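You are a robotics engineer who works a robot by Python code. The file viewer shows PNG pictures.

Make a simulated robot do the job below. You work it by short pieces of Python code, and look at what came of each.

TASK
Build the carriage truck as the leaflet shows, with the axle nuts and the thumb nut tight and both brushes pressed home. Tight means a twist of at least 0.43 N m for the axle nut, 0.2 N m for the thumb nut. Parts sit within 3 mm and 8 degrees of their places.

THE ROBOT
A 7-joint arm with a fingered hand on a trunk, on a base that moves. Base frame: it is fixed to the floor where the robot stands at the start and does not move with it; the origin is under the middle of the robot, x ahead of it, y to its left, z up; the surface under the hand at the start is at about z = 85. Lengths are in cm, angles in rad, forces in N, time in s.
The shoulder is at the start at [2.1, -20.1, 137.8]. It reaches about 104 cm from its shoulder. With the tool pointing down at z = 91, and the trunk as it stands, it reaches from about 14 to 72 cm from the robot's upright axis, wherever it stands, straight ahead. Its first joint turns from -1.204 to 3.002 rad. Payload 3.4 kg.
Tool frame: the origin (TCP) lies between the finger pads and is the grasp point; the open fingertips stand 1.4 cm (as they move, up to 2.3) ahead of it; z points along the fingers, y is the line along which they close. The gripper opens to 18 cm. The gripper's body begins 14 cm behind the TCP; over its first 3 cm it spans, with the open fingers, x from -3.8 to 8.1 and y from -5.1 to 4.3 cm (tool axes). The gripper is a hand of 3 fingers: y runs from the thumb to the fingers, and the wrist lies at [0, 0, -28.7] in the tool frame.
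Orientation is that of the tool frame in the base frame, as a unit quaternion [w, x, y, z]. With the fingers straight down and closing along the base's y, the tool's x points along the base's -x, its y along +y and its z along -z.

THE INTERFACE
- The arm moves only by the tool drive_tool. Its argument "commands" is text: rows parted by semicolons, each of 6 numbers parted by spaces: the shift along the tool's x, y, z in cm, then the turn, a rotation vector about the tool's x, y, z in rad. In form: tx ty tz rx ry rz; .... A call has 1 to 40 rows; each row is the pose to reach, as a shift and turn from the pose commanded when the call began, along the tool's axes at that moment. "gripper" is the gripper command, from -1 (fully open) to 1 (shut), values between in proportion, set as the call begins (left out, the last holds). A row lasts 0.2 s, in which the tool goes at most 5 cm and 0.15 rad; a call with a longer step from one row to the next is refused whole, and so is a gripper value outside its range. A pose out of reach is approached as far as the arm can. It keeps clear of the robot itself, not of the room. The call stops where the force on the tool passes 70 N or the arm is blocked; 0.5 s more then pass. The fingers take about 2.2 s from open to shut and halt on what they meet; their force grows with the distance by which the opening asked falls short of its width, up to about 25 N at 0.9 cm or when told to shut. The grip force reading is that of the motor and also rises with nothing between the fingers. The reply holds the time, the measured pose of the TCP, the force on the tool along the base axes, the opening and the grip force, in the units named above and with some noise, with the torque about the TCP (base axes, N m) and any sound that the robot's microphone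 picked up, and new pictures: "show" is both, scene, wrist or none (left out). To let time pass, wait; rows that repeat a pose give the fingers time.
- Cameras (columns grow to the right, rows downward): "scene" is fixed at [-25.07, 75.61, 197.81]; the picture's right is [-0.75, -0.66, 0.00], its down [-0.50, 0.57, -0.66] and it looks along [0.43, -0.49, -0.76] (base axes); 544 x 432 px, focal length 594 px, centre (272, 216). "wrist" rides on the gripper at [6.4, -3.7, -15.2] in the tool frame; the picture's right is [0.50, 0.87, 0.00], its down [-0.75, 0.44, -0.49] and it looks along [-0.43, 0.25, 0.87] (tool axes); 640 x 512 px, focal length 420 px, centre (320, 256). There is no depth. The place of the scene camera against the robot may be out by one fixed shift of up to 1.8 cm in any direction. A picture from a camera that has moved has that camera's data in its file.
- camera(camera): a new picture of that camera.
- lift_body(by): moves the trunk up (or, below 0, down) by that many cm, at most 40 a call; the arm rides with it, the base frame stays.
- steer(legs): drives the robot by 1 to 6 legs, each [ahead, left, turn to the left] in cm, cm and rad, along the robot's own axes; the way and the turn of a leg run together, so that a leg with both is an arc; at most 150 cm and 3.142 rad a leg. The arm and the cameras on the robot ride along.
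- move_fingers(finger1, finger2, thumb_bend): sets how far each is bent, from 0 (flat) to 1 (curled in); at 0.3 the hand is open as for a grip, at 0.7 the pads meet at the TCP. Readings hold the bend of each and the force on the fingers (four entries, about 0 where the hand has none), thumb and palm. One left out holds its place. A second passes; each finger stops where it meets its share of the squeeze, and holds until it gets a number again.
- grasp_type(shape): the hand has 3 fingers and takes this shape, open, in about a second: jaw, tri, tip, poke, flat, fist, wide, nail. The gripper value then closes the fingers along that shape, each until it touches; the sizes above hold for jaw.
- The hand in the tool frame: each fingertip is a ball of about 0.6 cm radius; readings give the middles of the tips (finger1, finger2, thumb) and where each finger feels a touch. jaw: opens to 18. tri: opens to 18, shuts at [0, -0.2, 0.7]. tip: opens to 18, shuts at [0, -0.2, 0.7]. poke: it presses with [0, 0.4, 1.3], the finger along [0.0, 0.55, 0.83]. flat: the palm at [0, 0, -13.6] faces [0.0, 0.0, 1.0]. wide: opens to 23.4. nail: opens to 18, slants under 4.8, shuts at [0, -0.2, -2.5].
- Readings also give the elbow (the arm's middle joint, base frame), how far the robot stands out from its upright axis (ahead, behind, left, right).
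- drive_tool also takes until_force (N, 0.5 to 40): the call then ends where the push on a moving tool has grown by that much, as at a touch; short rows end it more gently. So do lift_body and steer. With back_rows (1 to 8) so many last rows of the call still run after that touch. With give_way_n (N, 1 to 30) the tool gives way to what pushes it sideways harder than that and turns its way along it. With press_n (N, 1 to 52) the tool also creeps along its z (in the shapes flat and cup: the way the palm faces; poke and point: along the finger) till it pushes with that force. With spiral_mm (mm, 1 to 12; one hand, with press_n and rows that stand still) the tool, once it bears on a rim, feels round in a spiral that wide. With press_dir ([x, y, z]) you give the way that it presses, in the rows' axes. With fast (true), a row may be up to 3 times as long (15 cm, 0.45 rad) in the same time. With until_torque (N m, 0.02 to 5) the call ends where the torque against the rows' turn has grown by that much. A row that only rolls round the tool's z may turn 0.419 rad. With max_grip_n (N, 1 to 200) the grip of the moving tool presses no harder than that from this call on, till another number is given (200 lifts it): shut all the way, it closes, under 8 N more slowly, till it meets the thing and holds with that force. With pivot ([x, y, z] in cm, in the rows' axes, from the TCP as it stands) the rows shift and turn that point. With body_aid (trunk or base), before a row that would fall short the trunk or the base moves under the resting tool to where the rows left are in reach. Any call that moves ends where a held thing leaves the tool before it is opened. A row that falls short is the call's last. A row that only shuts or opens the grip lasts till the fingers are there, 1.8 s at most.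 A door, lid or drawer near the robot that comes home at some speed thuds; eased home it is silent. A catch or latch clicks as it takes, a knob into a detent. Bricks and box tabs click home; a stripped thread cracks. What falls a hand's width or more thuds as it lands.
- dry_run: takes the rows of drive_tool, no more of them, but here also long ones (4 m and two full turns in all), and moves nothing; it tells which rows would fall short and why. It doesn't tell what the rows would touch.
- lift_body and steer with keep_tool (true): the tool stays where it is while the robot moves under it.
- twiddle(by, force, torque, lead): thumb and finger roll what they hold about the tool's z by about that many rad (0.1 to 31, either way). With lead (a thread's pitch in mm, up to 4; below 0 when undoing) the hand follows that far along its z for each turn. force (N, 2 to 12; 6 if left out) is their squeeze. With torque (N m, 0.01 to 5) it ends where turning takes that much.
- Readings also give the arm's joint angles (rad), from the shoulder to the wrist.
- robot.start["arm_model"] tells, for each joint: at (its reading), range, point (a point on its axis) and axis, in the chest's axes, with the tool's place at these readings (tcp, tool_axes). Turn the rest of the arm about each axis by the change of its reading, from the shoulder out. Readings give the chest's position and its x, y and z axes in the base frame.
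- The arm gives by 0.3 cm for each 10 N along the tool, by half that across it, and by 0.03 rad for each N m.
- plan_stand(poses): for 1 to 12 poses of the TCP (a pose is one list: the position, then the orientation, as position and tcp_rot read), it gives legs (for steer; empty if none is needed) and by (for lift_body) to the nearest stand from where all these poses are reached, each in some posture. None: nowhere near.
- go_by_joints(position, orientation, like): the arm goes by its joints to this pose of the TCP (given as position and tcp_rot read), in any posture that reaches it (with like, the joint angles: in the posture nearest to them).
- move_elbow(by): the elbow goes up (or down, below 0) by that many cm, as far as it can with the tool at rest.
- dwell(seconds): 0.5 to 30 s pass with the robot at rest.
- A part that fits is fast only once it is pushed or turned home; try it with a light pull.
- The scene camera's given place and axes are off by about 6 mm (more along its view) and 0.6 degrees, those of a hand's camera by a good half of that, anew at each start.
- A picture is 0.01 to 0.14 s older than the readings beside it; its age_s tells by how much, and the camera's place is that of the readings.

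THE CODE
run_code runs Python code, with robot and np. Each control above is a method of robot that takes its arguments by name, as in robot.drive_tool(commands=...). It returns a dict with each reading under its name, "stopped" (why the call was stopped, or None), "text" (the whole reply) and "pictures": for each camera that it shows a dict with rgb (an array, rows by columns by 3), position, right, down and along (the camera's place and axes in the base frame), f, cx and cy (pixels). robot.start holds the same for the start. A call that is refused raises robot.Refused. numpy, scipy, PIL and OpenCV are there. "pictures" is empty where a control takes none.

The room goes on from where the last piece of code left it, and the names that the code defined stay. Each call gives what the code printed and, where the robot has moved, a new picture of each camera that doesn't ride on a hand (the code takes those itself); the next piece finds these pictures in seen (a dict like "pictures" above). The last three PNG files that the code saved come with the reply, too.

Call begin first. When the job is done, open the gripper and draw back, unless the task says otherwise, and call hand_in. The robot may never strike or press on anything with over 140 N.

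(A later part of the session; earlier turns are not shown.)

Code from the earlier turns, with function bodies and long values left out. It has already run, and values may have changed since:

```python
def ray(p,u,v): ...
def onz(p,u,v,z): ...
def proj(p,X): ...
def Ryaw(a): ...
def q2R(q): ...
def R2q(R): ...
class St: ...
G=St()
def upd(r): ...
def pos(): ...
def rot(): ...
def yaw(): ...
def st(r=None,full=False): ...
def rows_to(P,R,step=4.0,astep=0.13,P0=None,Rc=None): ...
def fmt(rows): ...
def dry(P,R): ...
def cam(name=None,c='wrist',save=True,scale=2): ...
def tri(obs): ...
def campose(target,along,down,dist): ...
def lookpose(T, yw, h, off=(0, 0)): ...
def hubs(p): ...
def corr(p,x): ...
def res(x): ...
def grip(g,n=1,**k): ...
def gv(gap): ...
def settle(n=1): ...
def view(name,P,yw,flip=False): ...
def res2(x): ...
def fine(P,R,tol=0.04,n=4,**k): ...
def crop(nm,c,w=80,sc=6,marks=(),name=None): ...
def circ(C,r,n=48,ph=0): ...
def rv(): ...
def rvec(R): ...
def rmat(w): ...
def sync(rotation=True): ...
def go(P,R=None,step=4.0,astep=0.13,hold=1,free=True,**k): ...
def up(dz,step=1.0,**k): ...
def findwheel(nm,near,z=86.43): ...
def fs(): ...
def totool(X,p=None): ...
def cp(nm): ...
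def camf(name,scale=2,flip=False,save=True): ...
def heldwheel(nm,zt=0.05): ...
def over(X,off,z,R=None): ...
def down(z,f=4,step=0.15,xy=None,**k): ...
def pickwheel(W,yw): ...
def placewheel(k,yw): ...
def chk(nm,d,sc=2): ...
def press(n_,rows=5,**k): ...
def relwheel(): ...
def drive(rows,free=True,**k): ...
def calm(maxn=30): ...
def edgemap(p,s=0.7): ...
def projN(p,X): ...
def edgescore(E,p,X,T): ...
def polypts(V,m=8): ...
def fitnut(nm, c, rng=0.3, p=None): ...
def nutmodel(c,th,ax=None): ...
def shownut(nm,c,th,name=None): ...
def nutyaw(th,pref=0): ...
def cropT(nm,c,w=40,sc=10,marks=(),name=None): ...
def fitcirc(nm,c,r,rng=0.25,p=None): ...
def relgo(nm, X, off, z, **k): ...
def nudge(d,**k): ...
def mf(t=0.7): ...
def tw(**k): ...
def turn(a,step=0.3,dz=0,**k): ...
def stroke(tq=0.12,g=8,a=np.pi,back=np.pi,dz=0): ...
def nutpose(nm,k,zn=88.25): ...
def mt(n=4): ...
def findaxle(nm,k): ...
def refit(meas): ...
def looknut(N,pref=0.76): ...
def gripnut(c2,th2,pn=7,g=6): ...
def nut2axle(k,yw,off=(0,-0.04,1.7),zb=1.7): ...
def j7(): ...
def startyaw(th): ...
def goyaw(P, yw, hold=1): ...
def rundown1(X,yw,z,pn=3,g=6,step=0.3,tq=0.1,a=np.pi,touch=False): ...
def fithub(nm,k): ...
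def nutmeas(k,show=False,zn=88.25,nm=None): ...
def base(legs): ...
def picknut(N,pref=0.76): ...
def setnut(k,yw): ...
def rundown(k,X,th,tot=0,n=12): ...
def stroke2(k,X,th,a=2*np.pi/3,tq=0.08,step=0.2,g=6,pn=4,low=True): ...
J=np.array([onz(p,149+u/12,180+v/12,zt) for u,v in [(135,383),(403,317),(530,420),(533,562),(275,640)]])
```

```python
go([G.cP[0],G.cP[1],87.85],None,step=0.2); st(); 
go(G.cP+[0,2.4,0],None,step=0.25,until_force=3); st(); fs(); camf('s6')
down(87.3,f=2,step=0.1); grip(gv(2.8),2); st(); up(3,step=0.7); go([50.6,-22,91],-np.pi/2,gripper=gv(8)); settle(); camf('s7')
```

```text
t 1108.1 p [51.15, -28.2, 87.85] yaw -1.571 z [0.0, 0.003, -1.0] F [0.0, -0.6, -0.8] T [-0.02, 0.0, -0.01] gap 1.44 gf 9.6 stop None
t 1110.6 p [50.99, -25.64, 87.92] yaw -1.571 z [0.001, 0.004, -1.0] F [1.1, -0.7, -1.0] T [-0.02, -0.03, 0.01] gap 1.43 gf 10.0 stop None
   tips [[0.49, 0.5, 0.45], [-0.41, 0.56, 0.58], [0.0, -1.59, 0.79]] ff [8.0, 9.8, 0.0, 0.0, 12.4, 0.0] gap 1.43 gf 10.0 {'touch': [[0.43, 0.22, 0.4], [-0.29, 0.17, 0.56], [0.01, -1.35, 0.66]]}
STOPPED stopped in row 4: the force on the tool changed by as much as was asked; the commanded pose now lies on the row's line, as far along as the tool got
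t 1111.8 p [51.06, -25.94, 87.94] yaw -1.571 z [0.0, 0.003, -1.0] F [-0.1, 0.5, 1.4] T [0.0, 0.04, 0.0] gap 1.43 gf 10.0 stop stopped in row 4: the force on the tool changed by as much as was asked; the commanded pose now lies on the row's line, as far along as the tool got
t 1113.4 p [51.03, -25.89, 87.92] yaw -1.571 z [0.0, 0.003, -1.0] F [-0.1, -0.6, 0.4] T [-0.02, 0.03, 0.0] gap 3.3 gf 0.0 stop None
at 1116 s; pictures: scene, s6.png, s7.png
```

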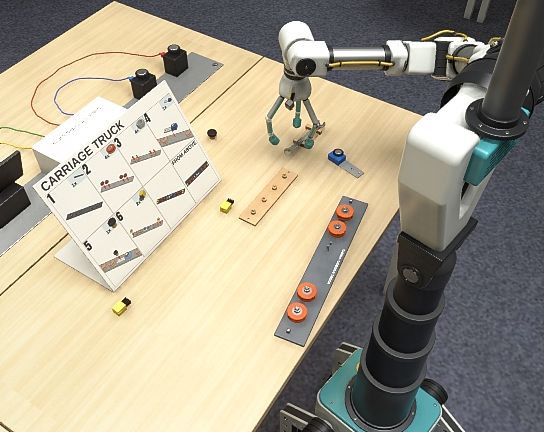

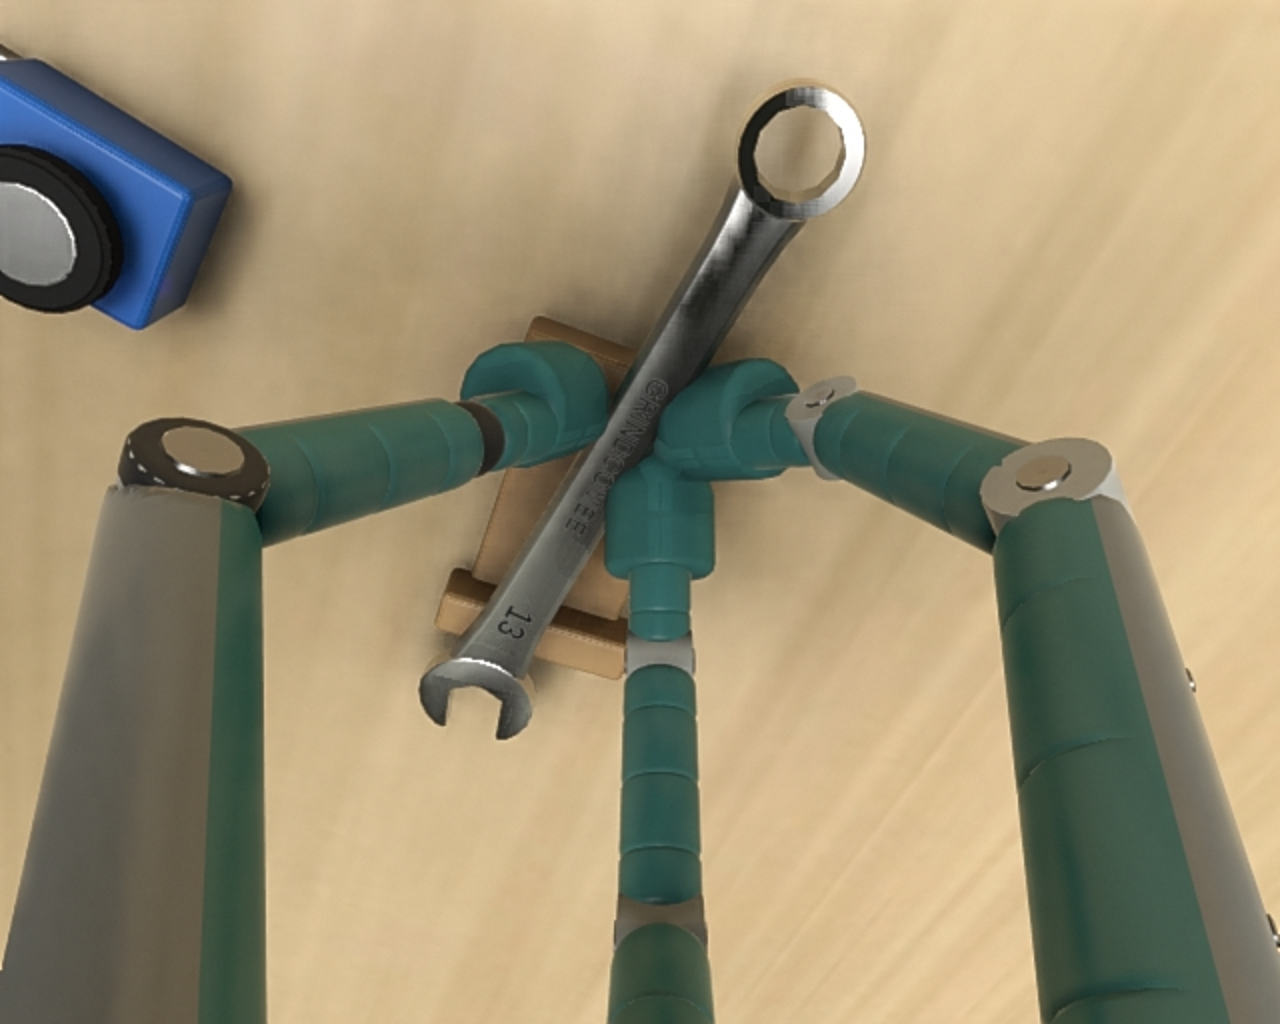

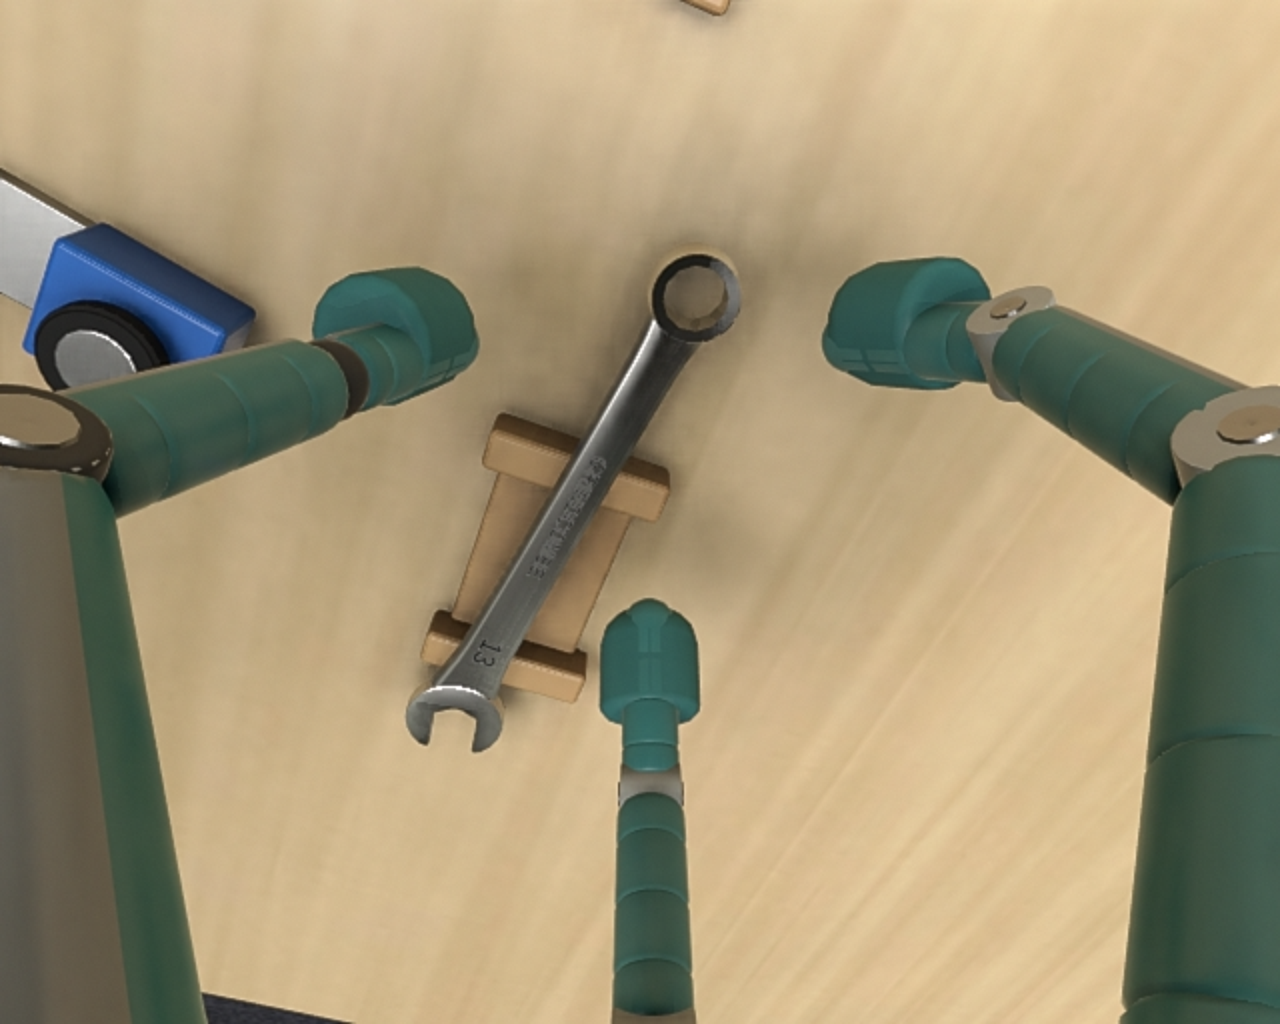

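```python
p=cp('s7'); Rg=onz(p,695/2,298/2,87.17); Ap=onz(p,449/2,708/2,87.12); T13=onz(p,488/2,653/2,87.05); print(Rg,Ap,T13)
hd=np.arctan2(*(T13-Rg)[[1,0]]); print(np.degrees(hd))
P=over(Rg,[1.1,-0.2,0],89.0,hd); go(P,hd,step=1,gripper=gv(4.2)); settle(); camf('s8'); st()
Rg2=fitcirc('s8',Rg,1.0,rng=0.2)[0]; print(Rg2); crop('s8',Rg,w=90,sc=5,marks=[circ(Rg2,1.02),circ(Rg2,0.73)])
```

```text
[ 50.25 -19.44  87.17] [ 50.37 -33.71  87.12] [ 50.52 -31.24  87.05]
-88.72633792093583
t 1118.1 p [50.42, -20.47, 89.06] yaw -1.551 z [0.001, -0.001, -1.0] F [-0.8, -0.9, -0.4] T [-0.01, -0.02, -0.02] gap 4.18 gf 0.1 stop None
[ 50.27 -19.43  87.17]
crop s8 origin 244 101 scale 5
at 1118 s; pictures: scene, s8.png, s8_c.png
```

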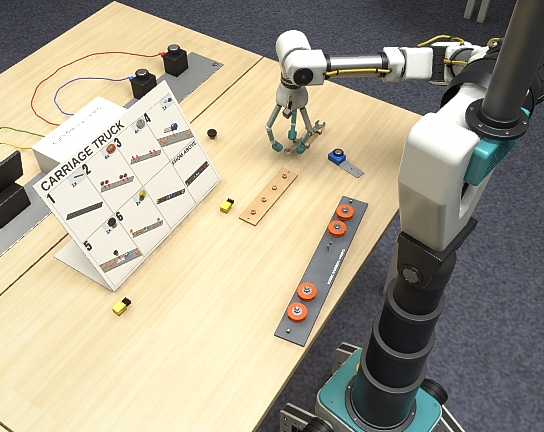

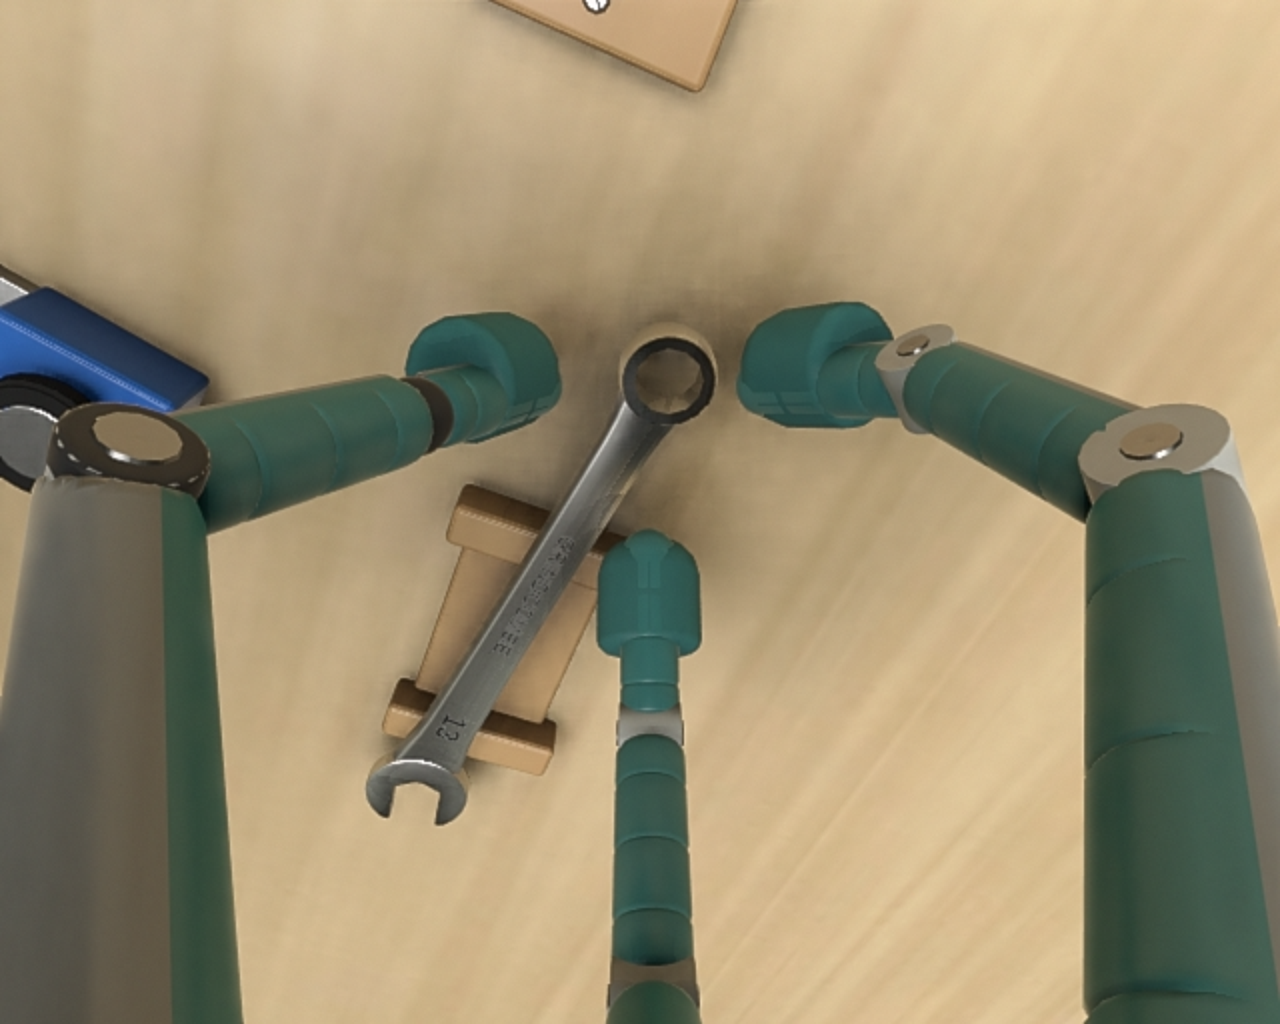

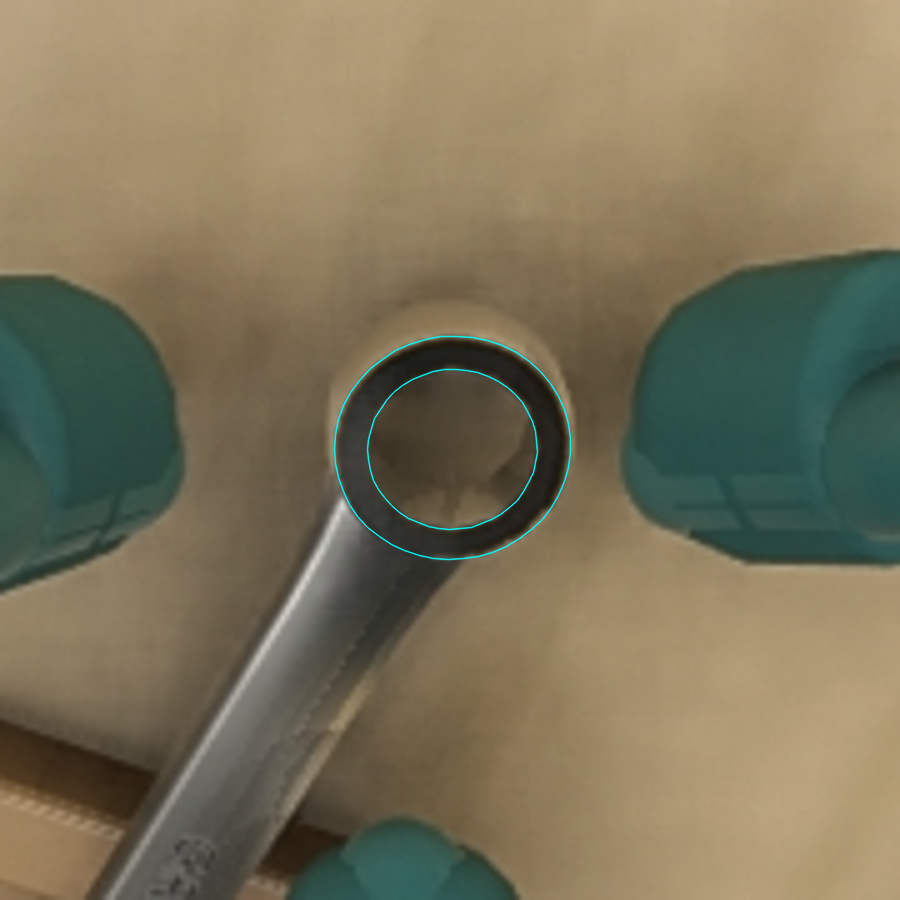

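```python
P=over(Rg2,[1.1,-0.2,0],87.33); down(87.33,f=3,step=0.2,xy=P)
grip(1,3,max_grip_n=12); st(); fs(); camf('s9')
drive([[0,0,-0.2*i,0,0,0] for i in range(1,7)]); settle(3); st(); fs(); camf('s10')
```

```text
t 1120.4 p [50.45, -20.46, 87.3] yaw -1.551 z [0.001, 0.001, -1.0] F [0.1, 0.1, 0.0] T [0.01, 0.0, 0.02] gap 4.18 gf 0.1 stop None
t 1122.2 p [50.45, -20.5, 87.3] yaw -1.551 z [0.001, -0.001, -1.0] F [-0.1, 0.1, -0.6] T [0.0, 0.0, -0.02] gap 1.93 gf 12.0 stop None
   tips [[1.4, 0.8, 0.65], [-0.6, 0.54, 0.73], [-0.03, -1.92, 0.68]] ff [0.2, 2.3, 0.0, 0.0, 2.5, 0.0] gap 1.93 gf 12.0 {'mean force': [-0.03, -0.2, 0.28], 'touch': [[1.35, 0.19, 0.68], [-0.62, 0.02, 0.73], [0.1, -1.34, 0.74]]}
t 1125.3 p [50.54, -20.66, 88.58] yaw -1.548 z [0.003, 0.0, -1.0] F [0.1, -2.7, -1.7] T [-0.07, -0.02, 0.05] gap 1.65 gf 12.1 stop None
   tips [[0.46, 0.48, 0.38], [-0.41, 0.32, 0.63], [-0.01, -1.76, 0.67]] ff [0.1, 16.4, 0.0, 0.0, 14.7, 0.0] gap 1.65 gf 12.1 {'mean force': [0.38, -3.01, -0.73], 'touch': [None, [-0.18, 0.13, 0.6], [0.1, -1.5, 0.71]]}
at 1125 s; pictures: scene, s9.png, s10.png
```

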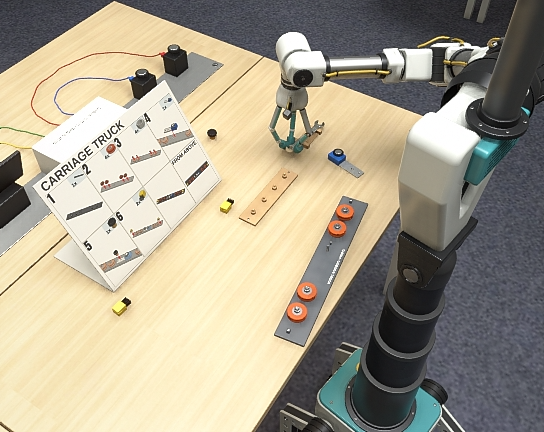

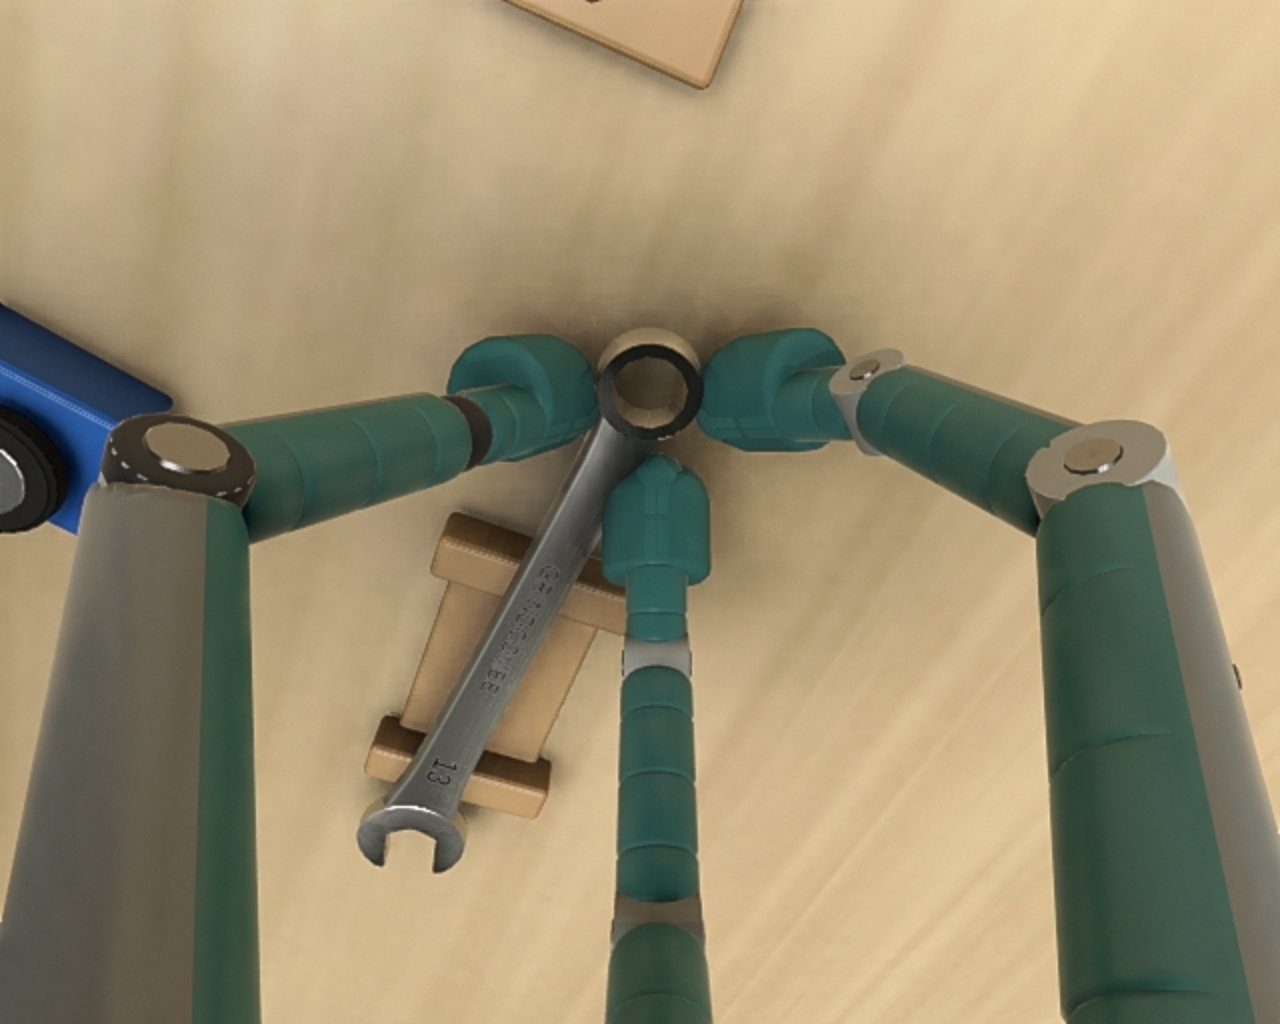

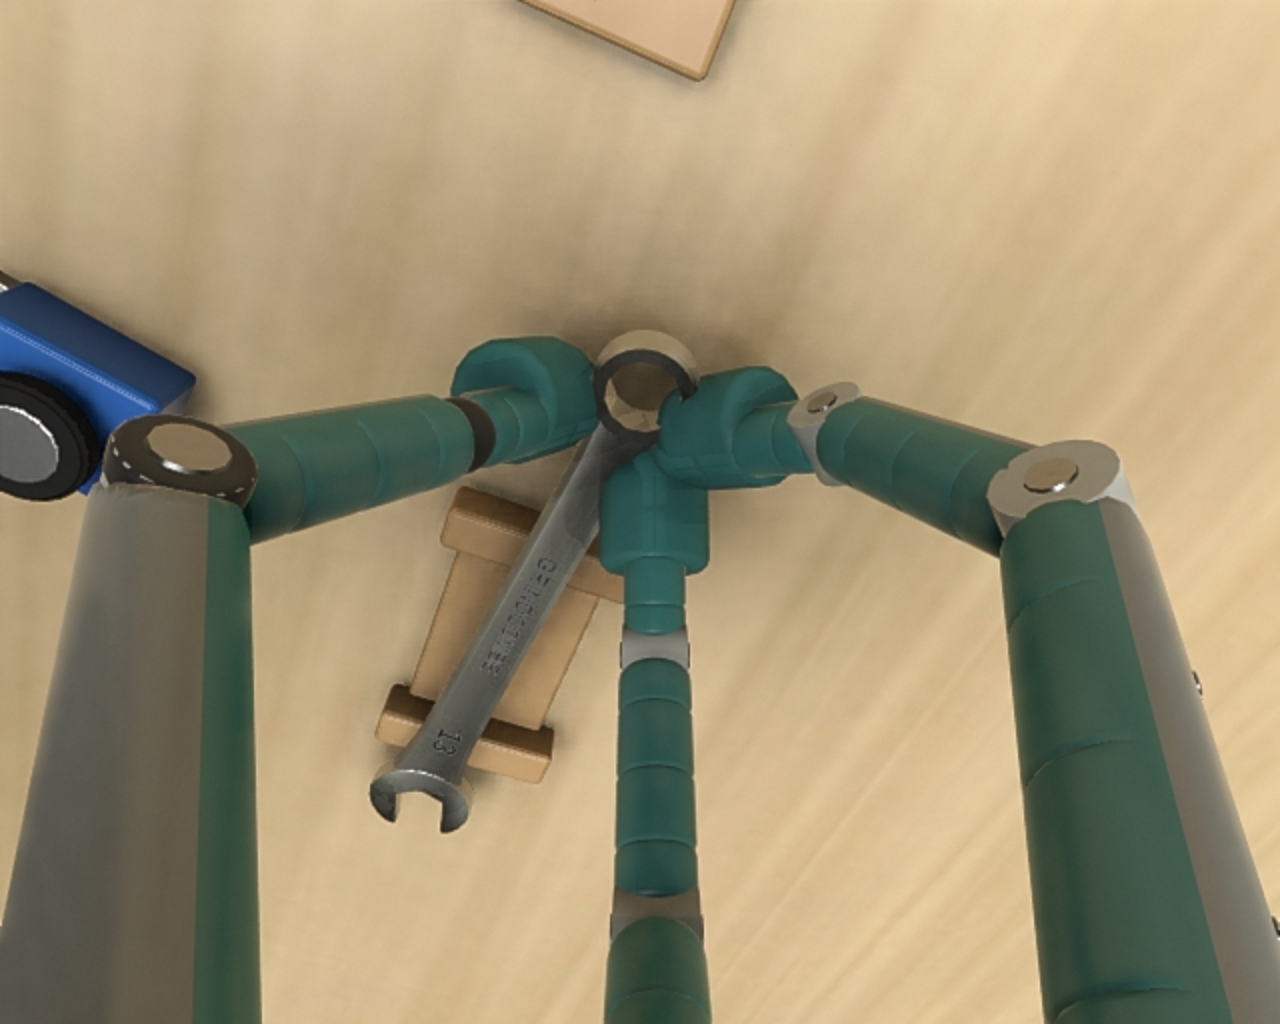

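```python
sync(); down(87.4,f=4,step=0.2); grip(gv(4.2),2); st(); up(1.8,step=0.6); settle(); camf('s8')
Rg2=fitcirc('s8',Rg+[-0.3,0,0],1.0,rng=0.5)[0]; print(Rg2); crop('s8',Rg,w=90,sc=5,marks=[circ(Rg2,1.02),circ(Rg2,0.73)])
def mfing(**k):
    r=upd(robot.move_fingers(**k)); print(k,'bend',r['bend'],r['stopped']); fs(); return r
up(3,step=1)
mfing(finger1=0.64,finger2=0.64,thumb_bend=0.6); mfing(thumb_bend=0.68); mfing(thumb_bend=0.6); st()
```

```text
t 1127.3 p [50.66, -20.55, 87.38] yaw -1.548 z [0.001, -0.001, -1.0] F [0.4, -2.2, 0.0] T [0.04, 0.0, 0.09] gap 1.66 gf 12.6 stop None
t 1128.8 p [50.65, -20.5, 87.4] yaw -1.551 z [0.001, -0.001, -1.0] F [1.1, -0.1, 0.1] T [0.03, 0.0, 0.03] gap 4.29 gf 0.0 stop None
[ 49.69 -19.47  87.17]
crop s8 origin 242 94 scale 5
{'finger1': 0.64, 'finger2': 0.64, 'thumb_bend': 0.6} bend [0.64, 0.64, 0.6] None
   tips [[1.79, 1.02, 0.73], [-1.83, 1.03, 0.64], [0.01, -2.99, 0.62]] ff [0.0, 0.1, 0.1, 0.0, 0.0, 0.1] gap 2.79 gf 0.0 {'mean force': [0.05, -0.19, 0.03]}
{'thumb_bend': 0.68} bend [0.64, 0.64, 0.67] None
   tips [[1.79, 1.02, 0.73], [-1.83, 1.03, 0.64], [0.0, -1.16, 0.73]] ff [0.0, 0.1, 0.1, 0.0, 0.1, 0.0] gap 1.25 gf 0.0 {'mean force': [0.29, -0.02, 0.07]}
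{'thumb_bend': 0.6} bend [0.64, 0.64, 0.6] None
   tips [[1.79, 1.02, 0.73], [-1.83, 1.03, 0.64], [0.04, -2.93, 0.73]] ff [0.0, 0.0, 0.1, 0.1, 0.0, 0.1] gap 2.77 gf 0.0 {'mean force': [-0.07, 0.29, -0.19]}
t 1134.6 p [50.62, -20.57, 92.2] yaw -1.551 z [0.001, -0.001, -1.0] F [-0.2, 0.8, 0.2] T [0.03, 0.02, 0.02] gap 2.77 gf 0.0 stop None
at 1135 s; pictures: scene, s8.png, s8_c.png
```

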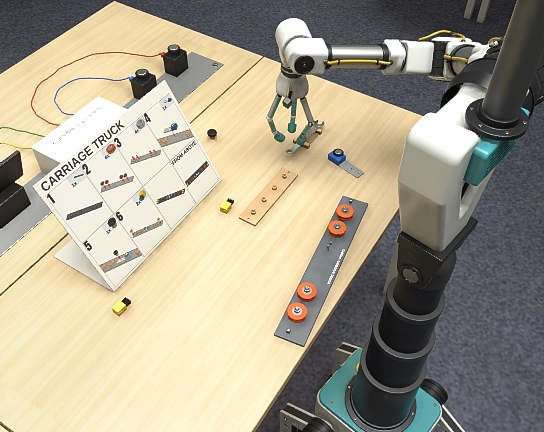

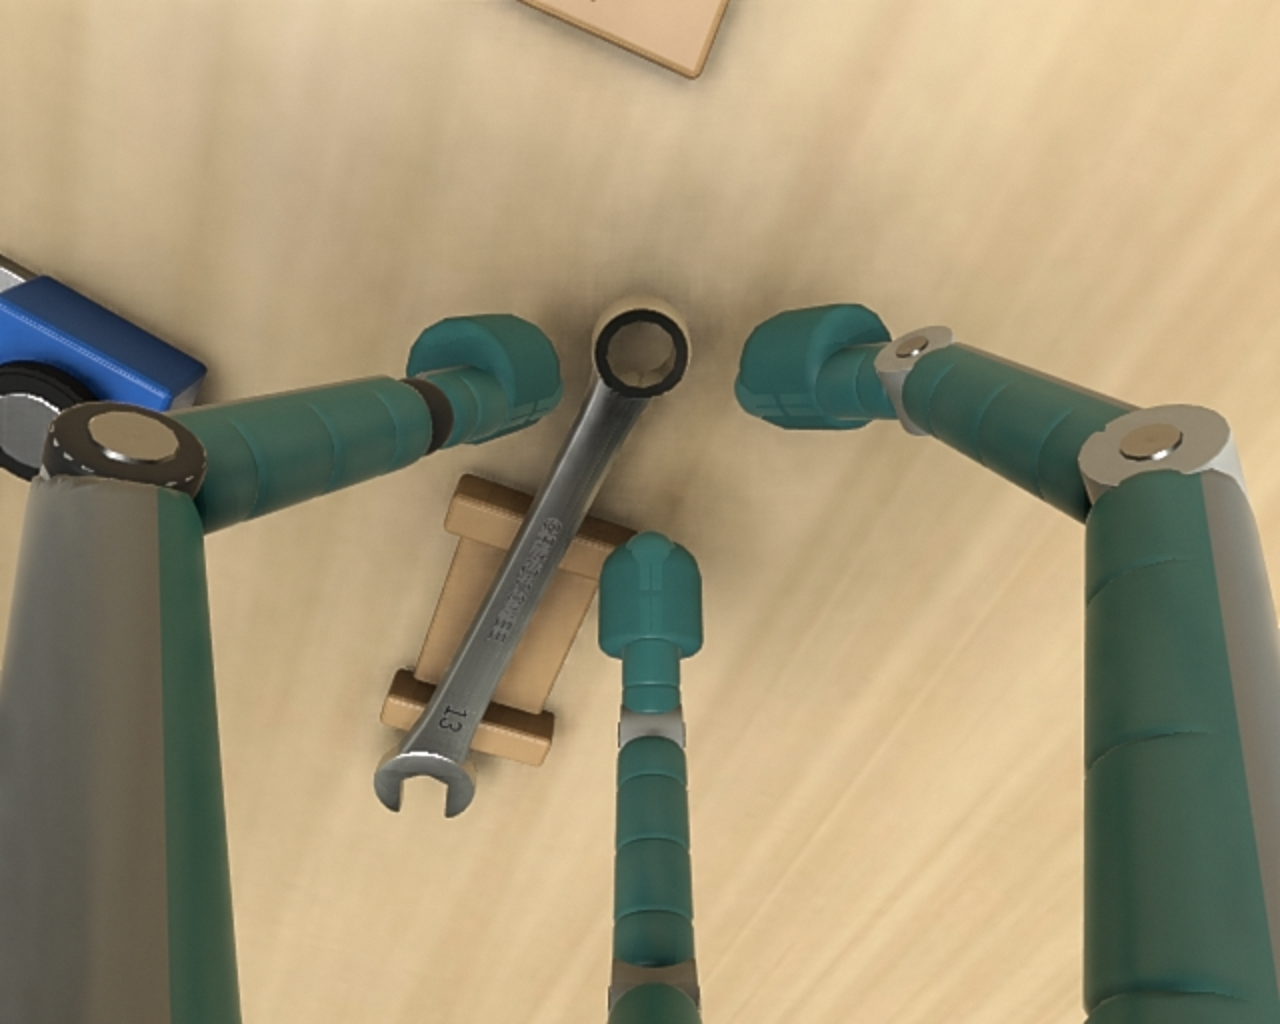

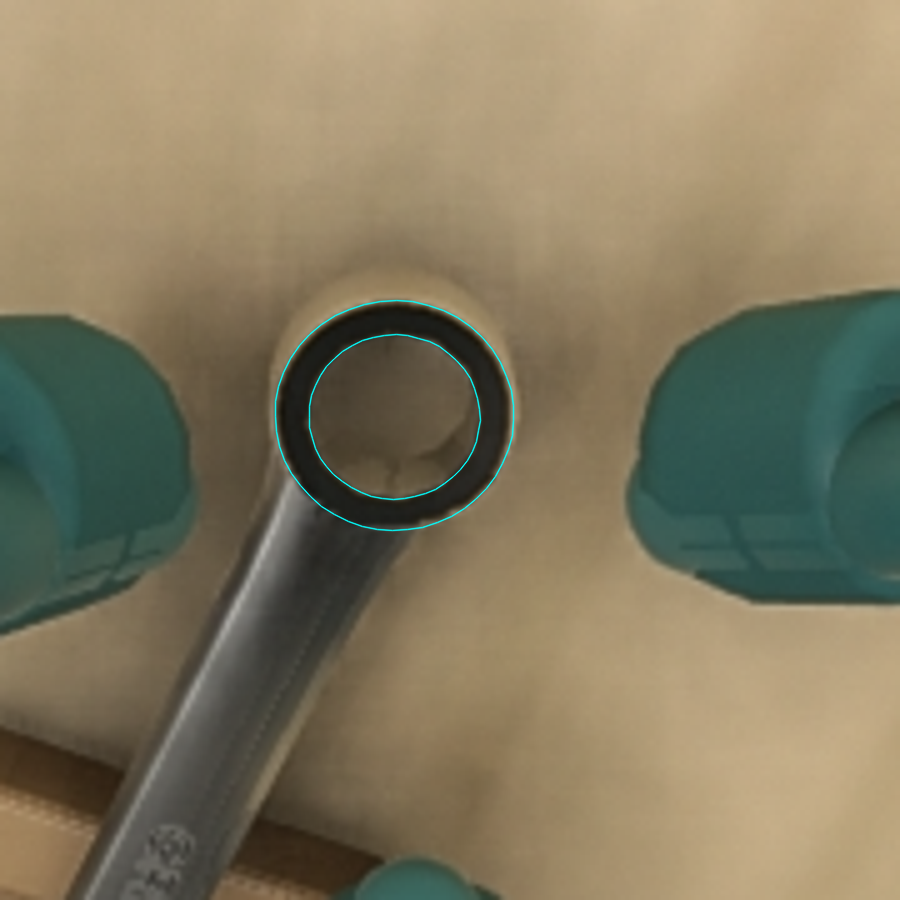

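```python
p=cp('s8'); T13=onz(p,454/2,721/2,87.05); hd=np.arctan2(*(T13-Rg2)[[1,0]]); print(np.degrees(hd))
mfing(finger1=0.625,finger2=0.657,thumb_bend=0.6)
go(over(Rg2,[1.9,-0.8,0],88.8,hd),hd,step=1); settle(); camf('s8',save=False); Rg3=fitcirc('s8',Rg2,1.0,rng=0.2)[0]; print(Rg3)
down(87.35,f=3,step=0.2,xy=over(Rg3,[1.9,-0.8,0],87.3)); go(over(Rg3,[1.9,-0.5,0],87.35),None,step=0.2); st(); fs()
for b in (0.655,0.668,0.68,0.69):
    mfing(thumb_bend=b)
    if G.r['finger forces'][4]>9: break
camf('s9')
```

```text
-85.16584819271898
{'finger1': 0.625, 'finger2': 0.657, 'thumb_bend': 0.6} bend [0.62, 0.65, 0.6] None
   tips [[2.08, 1.17, 0.74], [-1.58, 0.91, 0.7], [0.04, -2.93, 0.73]] ff [0.0, 0.0, 0.0, 0.0, 0.0, 0.0] gap 3.17 gf 0.1 {'mean force': [0.07, -0.08, 0.1]}
[ 49.7  -19.41  87.17]
t 1139.2 p [50.66, -21.23, 87.45] yaw -1.485 z [-0.002, 0.004, -1.0] F [0.2, -0.3, -0.2] T [0.01, -0.02, -0.01] gap 3.17 gf 0.1 stop None
t 1140.0 p [50.37, -21.22, 87.37] yaw -1.485 z [-0.002, 0.004, -1.0] F [-0.6, -1.0, 0.5] T [0.0, 0.03, 0.0] gap 3.17 gf 0.1 stop None
   tips [[2.08, 1.17, 0.74], [-1.58, 0.91, 0.7], [0.04, -2.93, 0.73]] ff [0.0, 0.0, 0.1, 0.0, 0.1, 0.1] gap 3.17 gf 0.1 {}
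{'thumb_bend': 0.655} bend [0.62, 0.65, 0.65] None
   tips [[2.08, 1.17, 0.74], [-1.58, 0.91, 0.7], [0.09, -1.79, 0.65]] ff [0.0, 0.1, 0.0, 0.0, 0.0, 0.0] gap 2.21 gf 0.0 {'mean force': [-0.02, -0.03, -0.33]}
{'thumb_bend': 0.668} bend [0.62, 0.65, 0.66] None
   tips [[2.08, 1.17, 0.74], [-1.58, 0.91, 0.7], [0.0, -1.55, 0.62]] ff [0.3, 0.0, 0.0, 0.0, 0.4, 0.0] gap 2.01 gf 0.4 {'mean force': [-0.02, -0.24, -0.17], 'touch': [None, None, [0.09, -0.98, 0.83]]}
{'thumb_bend': 0.68} bend [0.62, 0.65, 0.68] None
   tips [[2.06, 1.19, 0.8], [-1.45, 0.85, 0.79], [0.06, -1.31, 0.76]] ff [2.4, 2.2, 0.0, 0.0, 4.6, 0.1] gap 1.7 gf 5.3 {'mean force': [-0.5, -0.17, 0.55], 'touch': [[2.12, 0.71, 0.85], [-1.47, 0.45, 0.88], [0.12, -0.77, 0.75]]}
{'thumb_bend': 0.69} bend [0.62, 0.65, 0.68] None
   tips [[2.3, 1.08, 0.72], [-1.57, 0.99, 0.64], [0.06, -1.31, 0.76]] ff [2.7, 2.6, 0.1, 0.0, 5.4, 0.0] gap 1.8 gf 5.6 {'mean force': [0.18, -0.27, 0.55], 'touch': [[2.29, 0.6, 0.71], [-1.44, 0.48, 0.64], [0.09, -0.84, 0.76]]}
at 1144 s; pictures: scene, s9.png
```

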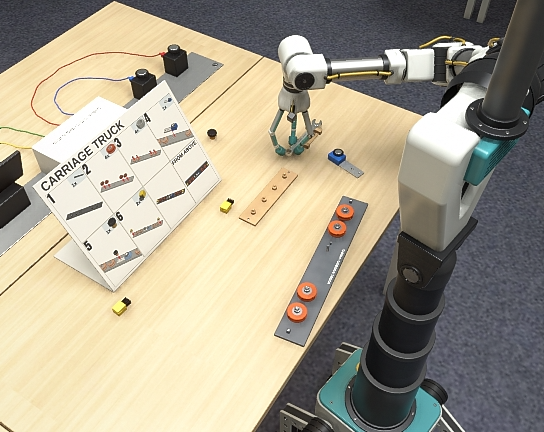

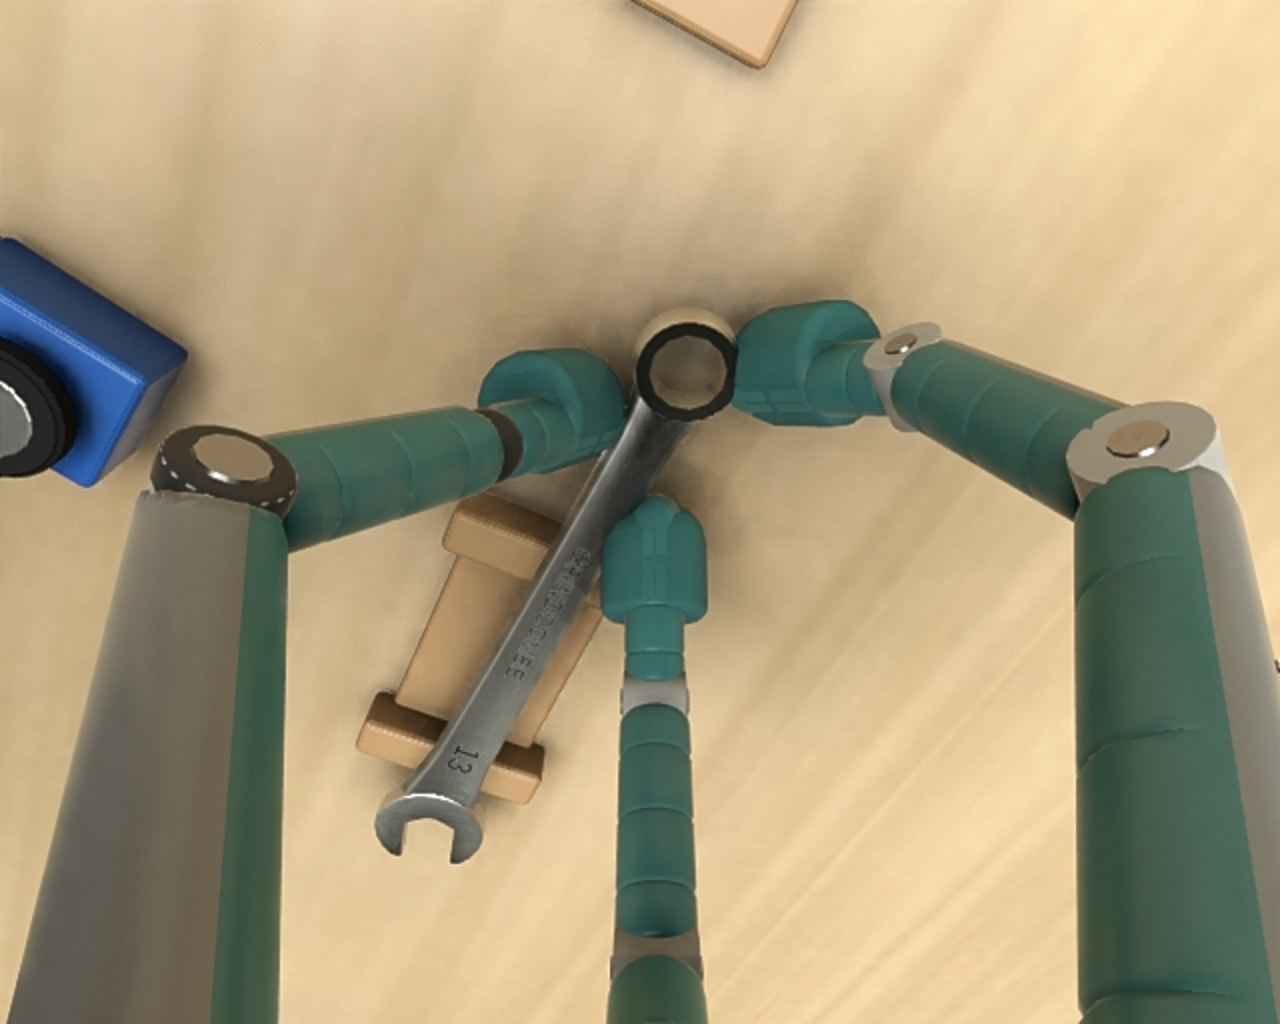

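```python
drive([np.zeros(6)],max_grip_n=26); fs()
for b in (0.70,0.71,0.72):
    mfing(thumb_bend=b)
    if G.r['finger forces'][4]>10.5: break
camf('s9')
drive([[0,0,-0.2*i,0,0,0] for i in range(1,7)]); settle(3); st(); fs(); camf('s10')
```

```text
tips [[1.97, 1.48, 0.96], [-1.56, 0.97, 0.93], [0.01, -0.86, 0.74]] ff [5.8, 7.2, 0.0, 0.0, 12.9, 0.1] gap 1.69 gf 13.2 {'mean force': [0.2, -0.22, 0.53], 'touch': [[2.06, 1.11, 0.85], [-1.57, 0.61, 0.94], [0.04, -0.58, 0.93]]}
{'thumb_bend': 0.7} bend [0.61, 0.65, 0.69] None
   tips [[2.34, 1.31, 0.63], [-1.53, 1.26, 0.61], [0.01, -0.86, 0.74]] ff [6.2, 6.5, 0.0, 0.1, 13.0, 0.0] gap 1.7 gf 12.5 {'mean force': [-0.26, -0.36, 0.3], 'touch': [[2.21, 0.77, 0.68], [-1.49, 0.81, 0.62], [0.13, -0.64, 0.75]]}
t 1149.2 p [50.35, -21.28, 88.45] yaw -1.485 z [-0.002, 0.007, -1.0] F [-0.5, -0.1, -0.7] T [0.02, 0.02, 0.02] gap 1.44 gf 11.2 stop None
   tips [[1.81, 1.52, 0.74], [-1.63, 0.89, 0.77], [0.04, -0.8, 0.86]] ff [5.2, 7.4, 0.0, 0.0, 10.6, 0.0] gap 1.44 gf 11.2 {'mean force': [0.21, 0.06, -0.34], 'touch': [[2.18, 1.25, 1.39], [-1.87, 0.57, 1.49], [-0.03, -0.41, 0.92]]}
at 1149 s; pictures: scene, s9.png, s10.png
```

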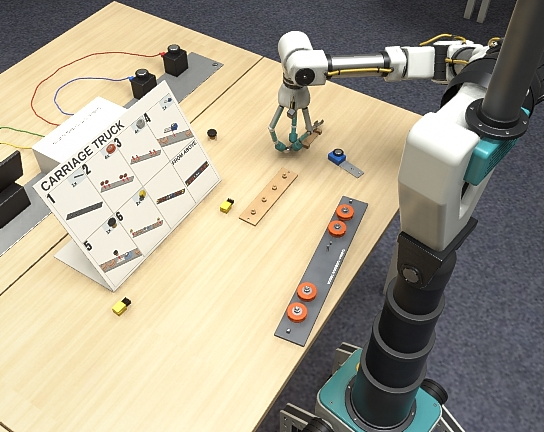

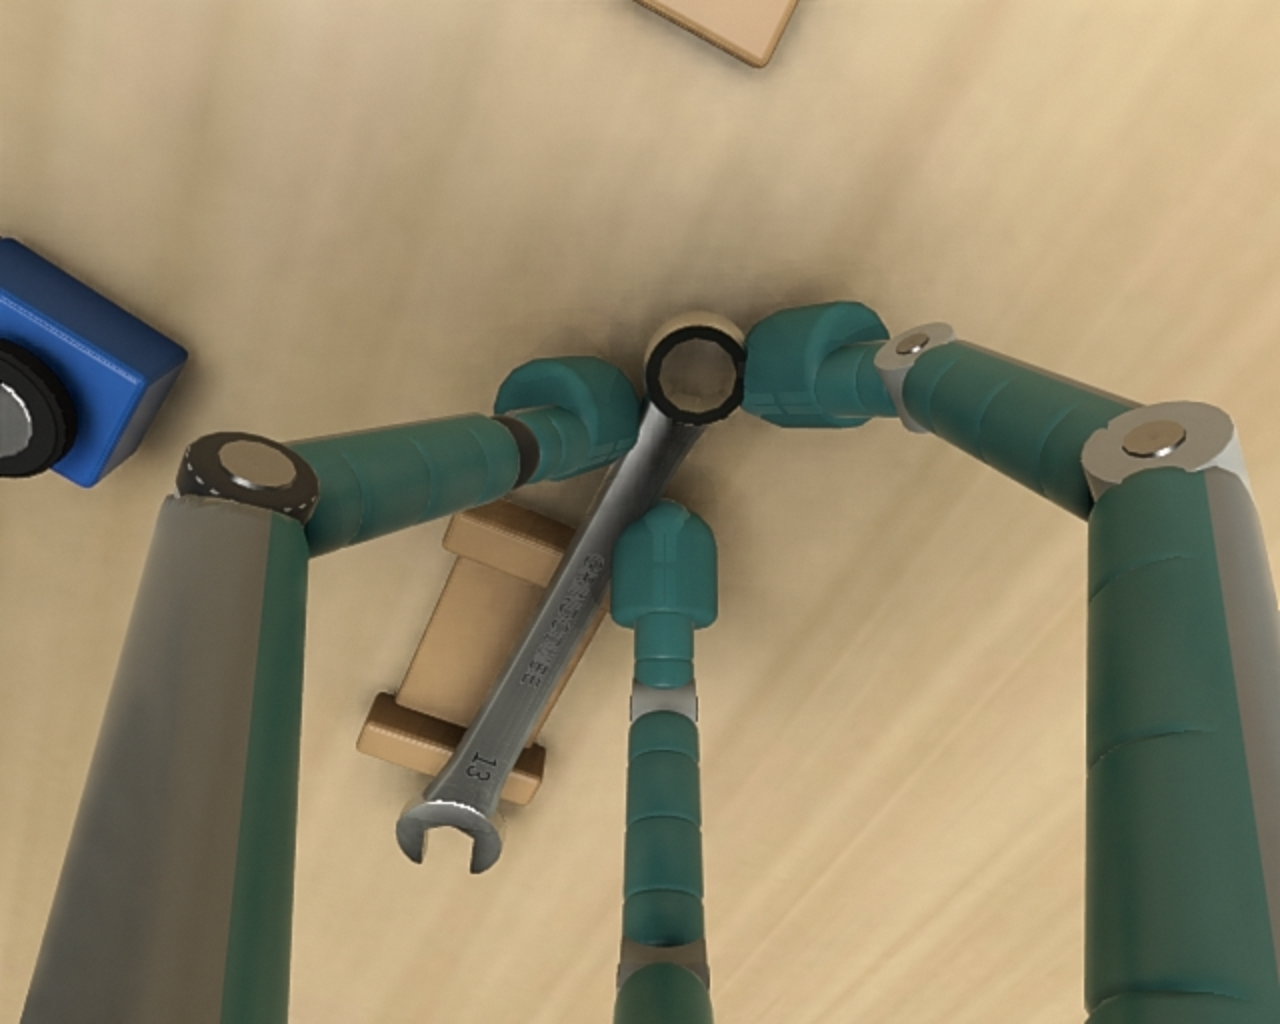

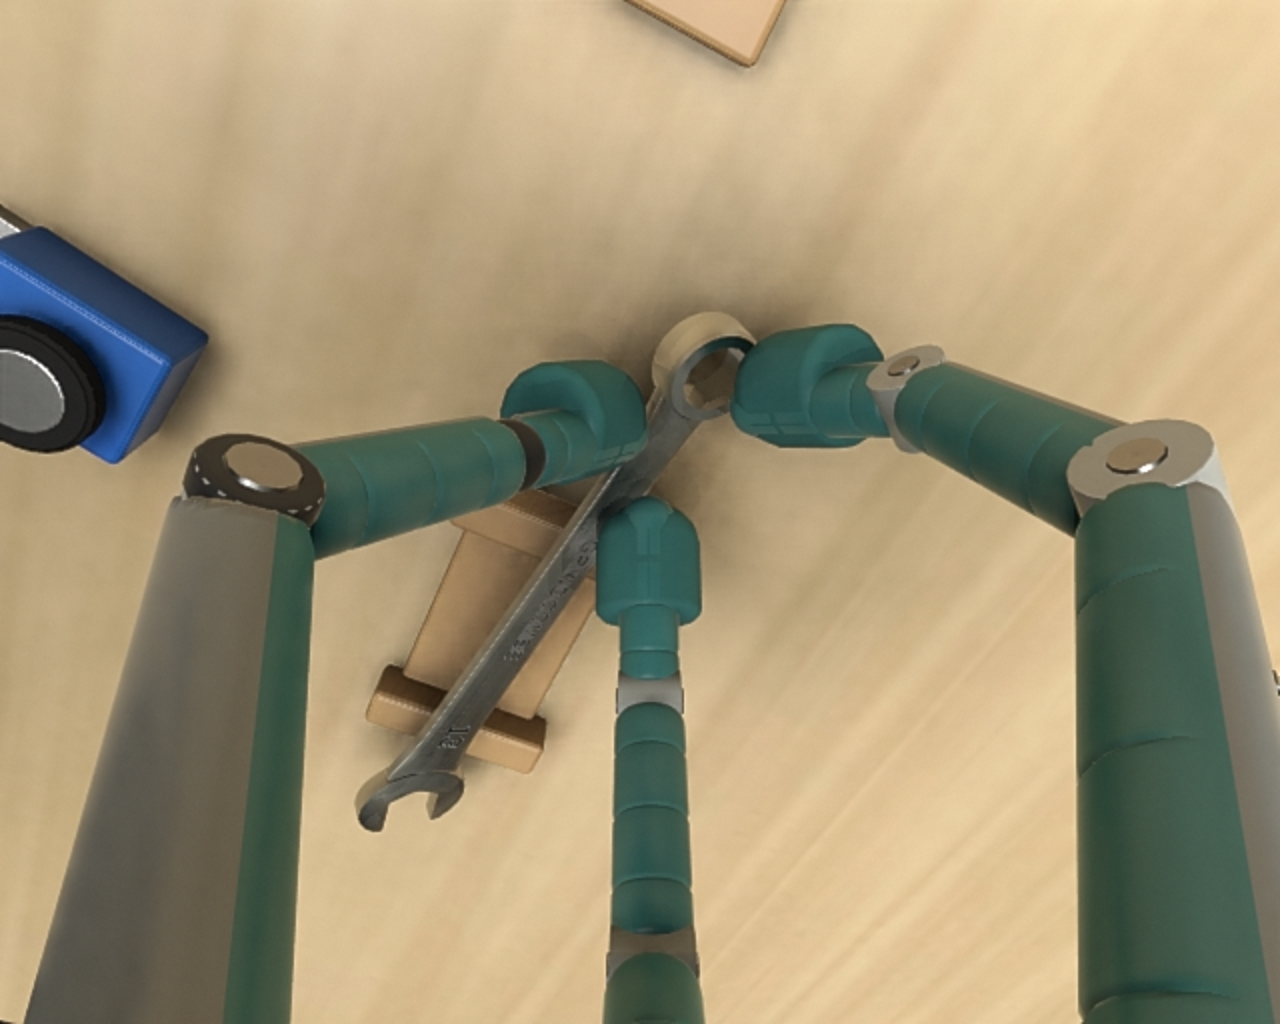

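```python
st()
fs()
camf('s0',True)
```

```text
t 1149.2 p [50.35, -21.28, 88.45] yaw -1.485 z [-0.002, 0.007, -1.0] F [-0.5, -0.1, -0.7] T [0.02, 0.02, 0.02] gap 1.44 gf 11.2 stop None
   tips [[1.81, 1.52, 0.74], [-1.63, 0.89, 0.77], [0.04, -0.8, 0.86]] ff [5.2, 7.4, 0.0, 0.0, 10.6, 0.0] gap 1.44 gf 11.2 {'mean force': [0.21, 0.06, -0.34], 'touch': [[2.18, 1.25, 1.39], [-1.87, 0.57, 1.49], [-0.03, -0.41, 0.92]]}
at 1149 s; pictures: s0.png
```

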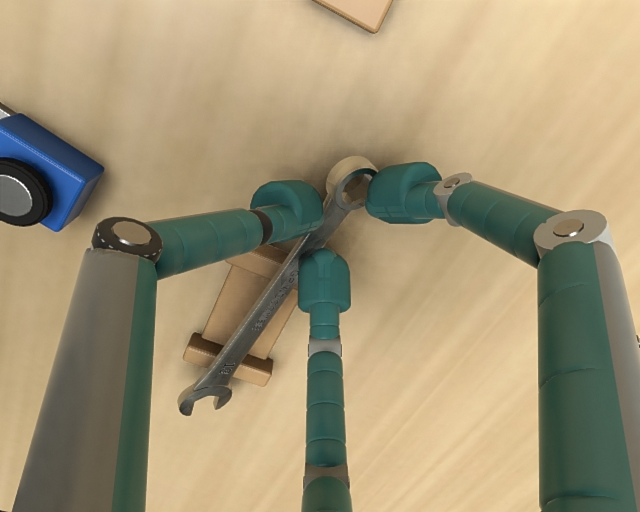

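```python
sync()
down(87.4,f=2.0,step=0.1)
fs()
camf('s1',2)
```

```text
STOPPED stopped in row 8: the force on the tool changed by as much as was asked; the commanded pose now lies on the row's line, as far along as the tool got
t 1151.3 p [50.38, -21.2, 87.99] yaw -1.485 z [-0.002, 0.004, -1.0] F [-0.8, 0.0, -1.0] T [-0.03, 0.04, 0.0] gap 1.45 gf 11.4 stop stopped in row 8: the force on the tool changed by as much as was asked; the commanded pose now lies on the row's line, as far along as the tool got
   tips [[1.93, 1.4, 0.68], [-1.63, 0.89, 0.77], [0.04, -0.8, 0.86]] ff [5.3, 7.0, 0.0, 0.0, 10.6, 0.1] gap 1.45 gf 11.4 {'touch': [[2.09, 1.21, 1.43], [-1.83, 0.66, 1.45], [-0.05, -0.59, 0.93]]}
at 1151 s; pictures: scene, s1.png
```

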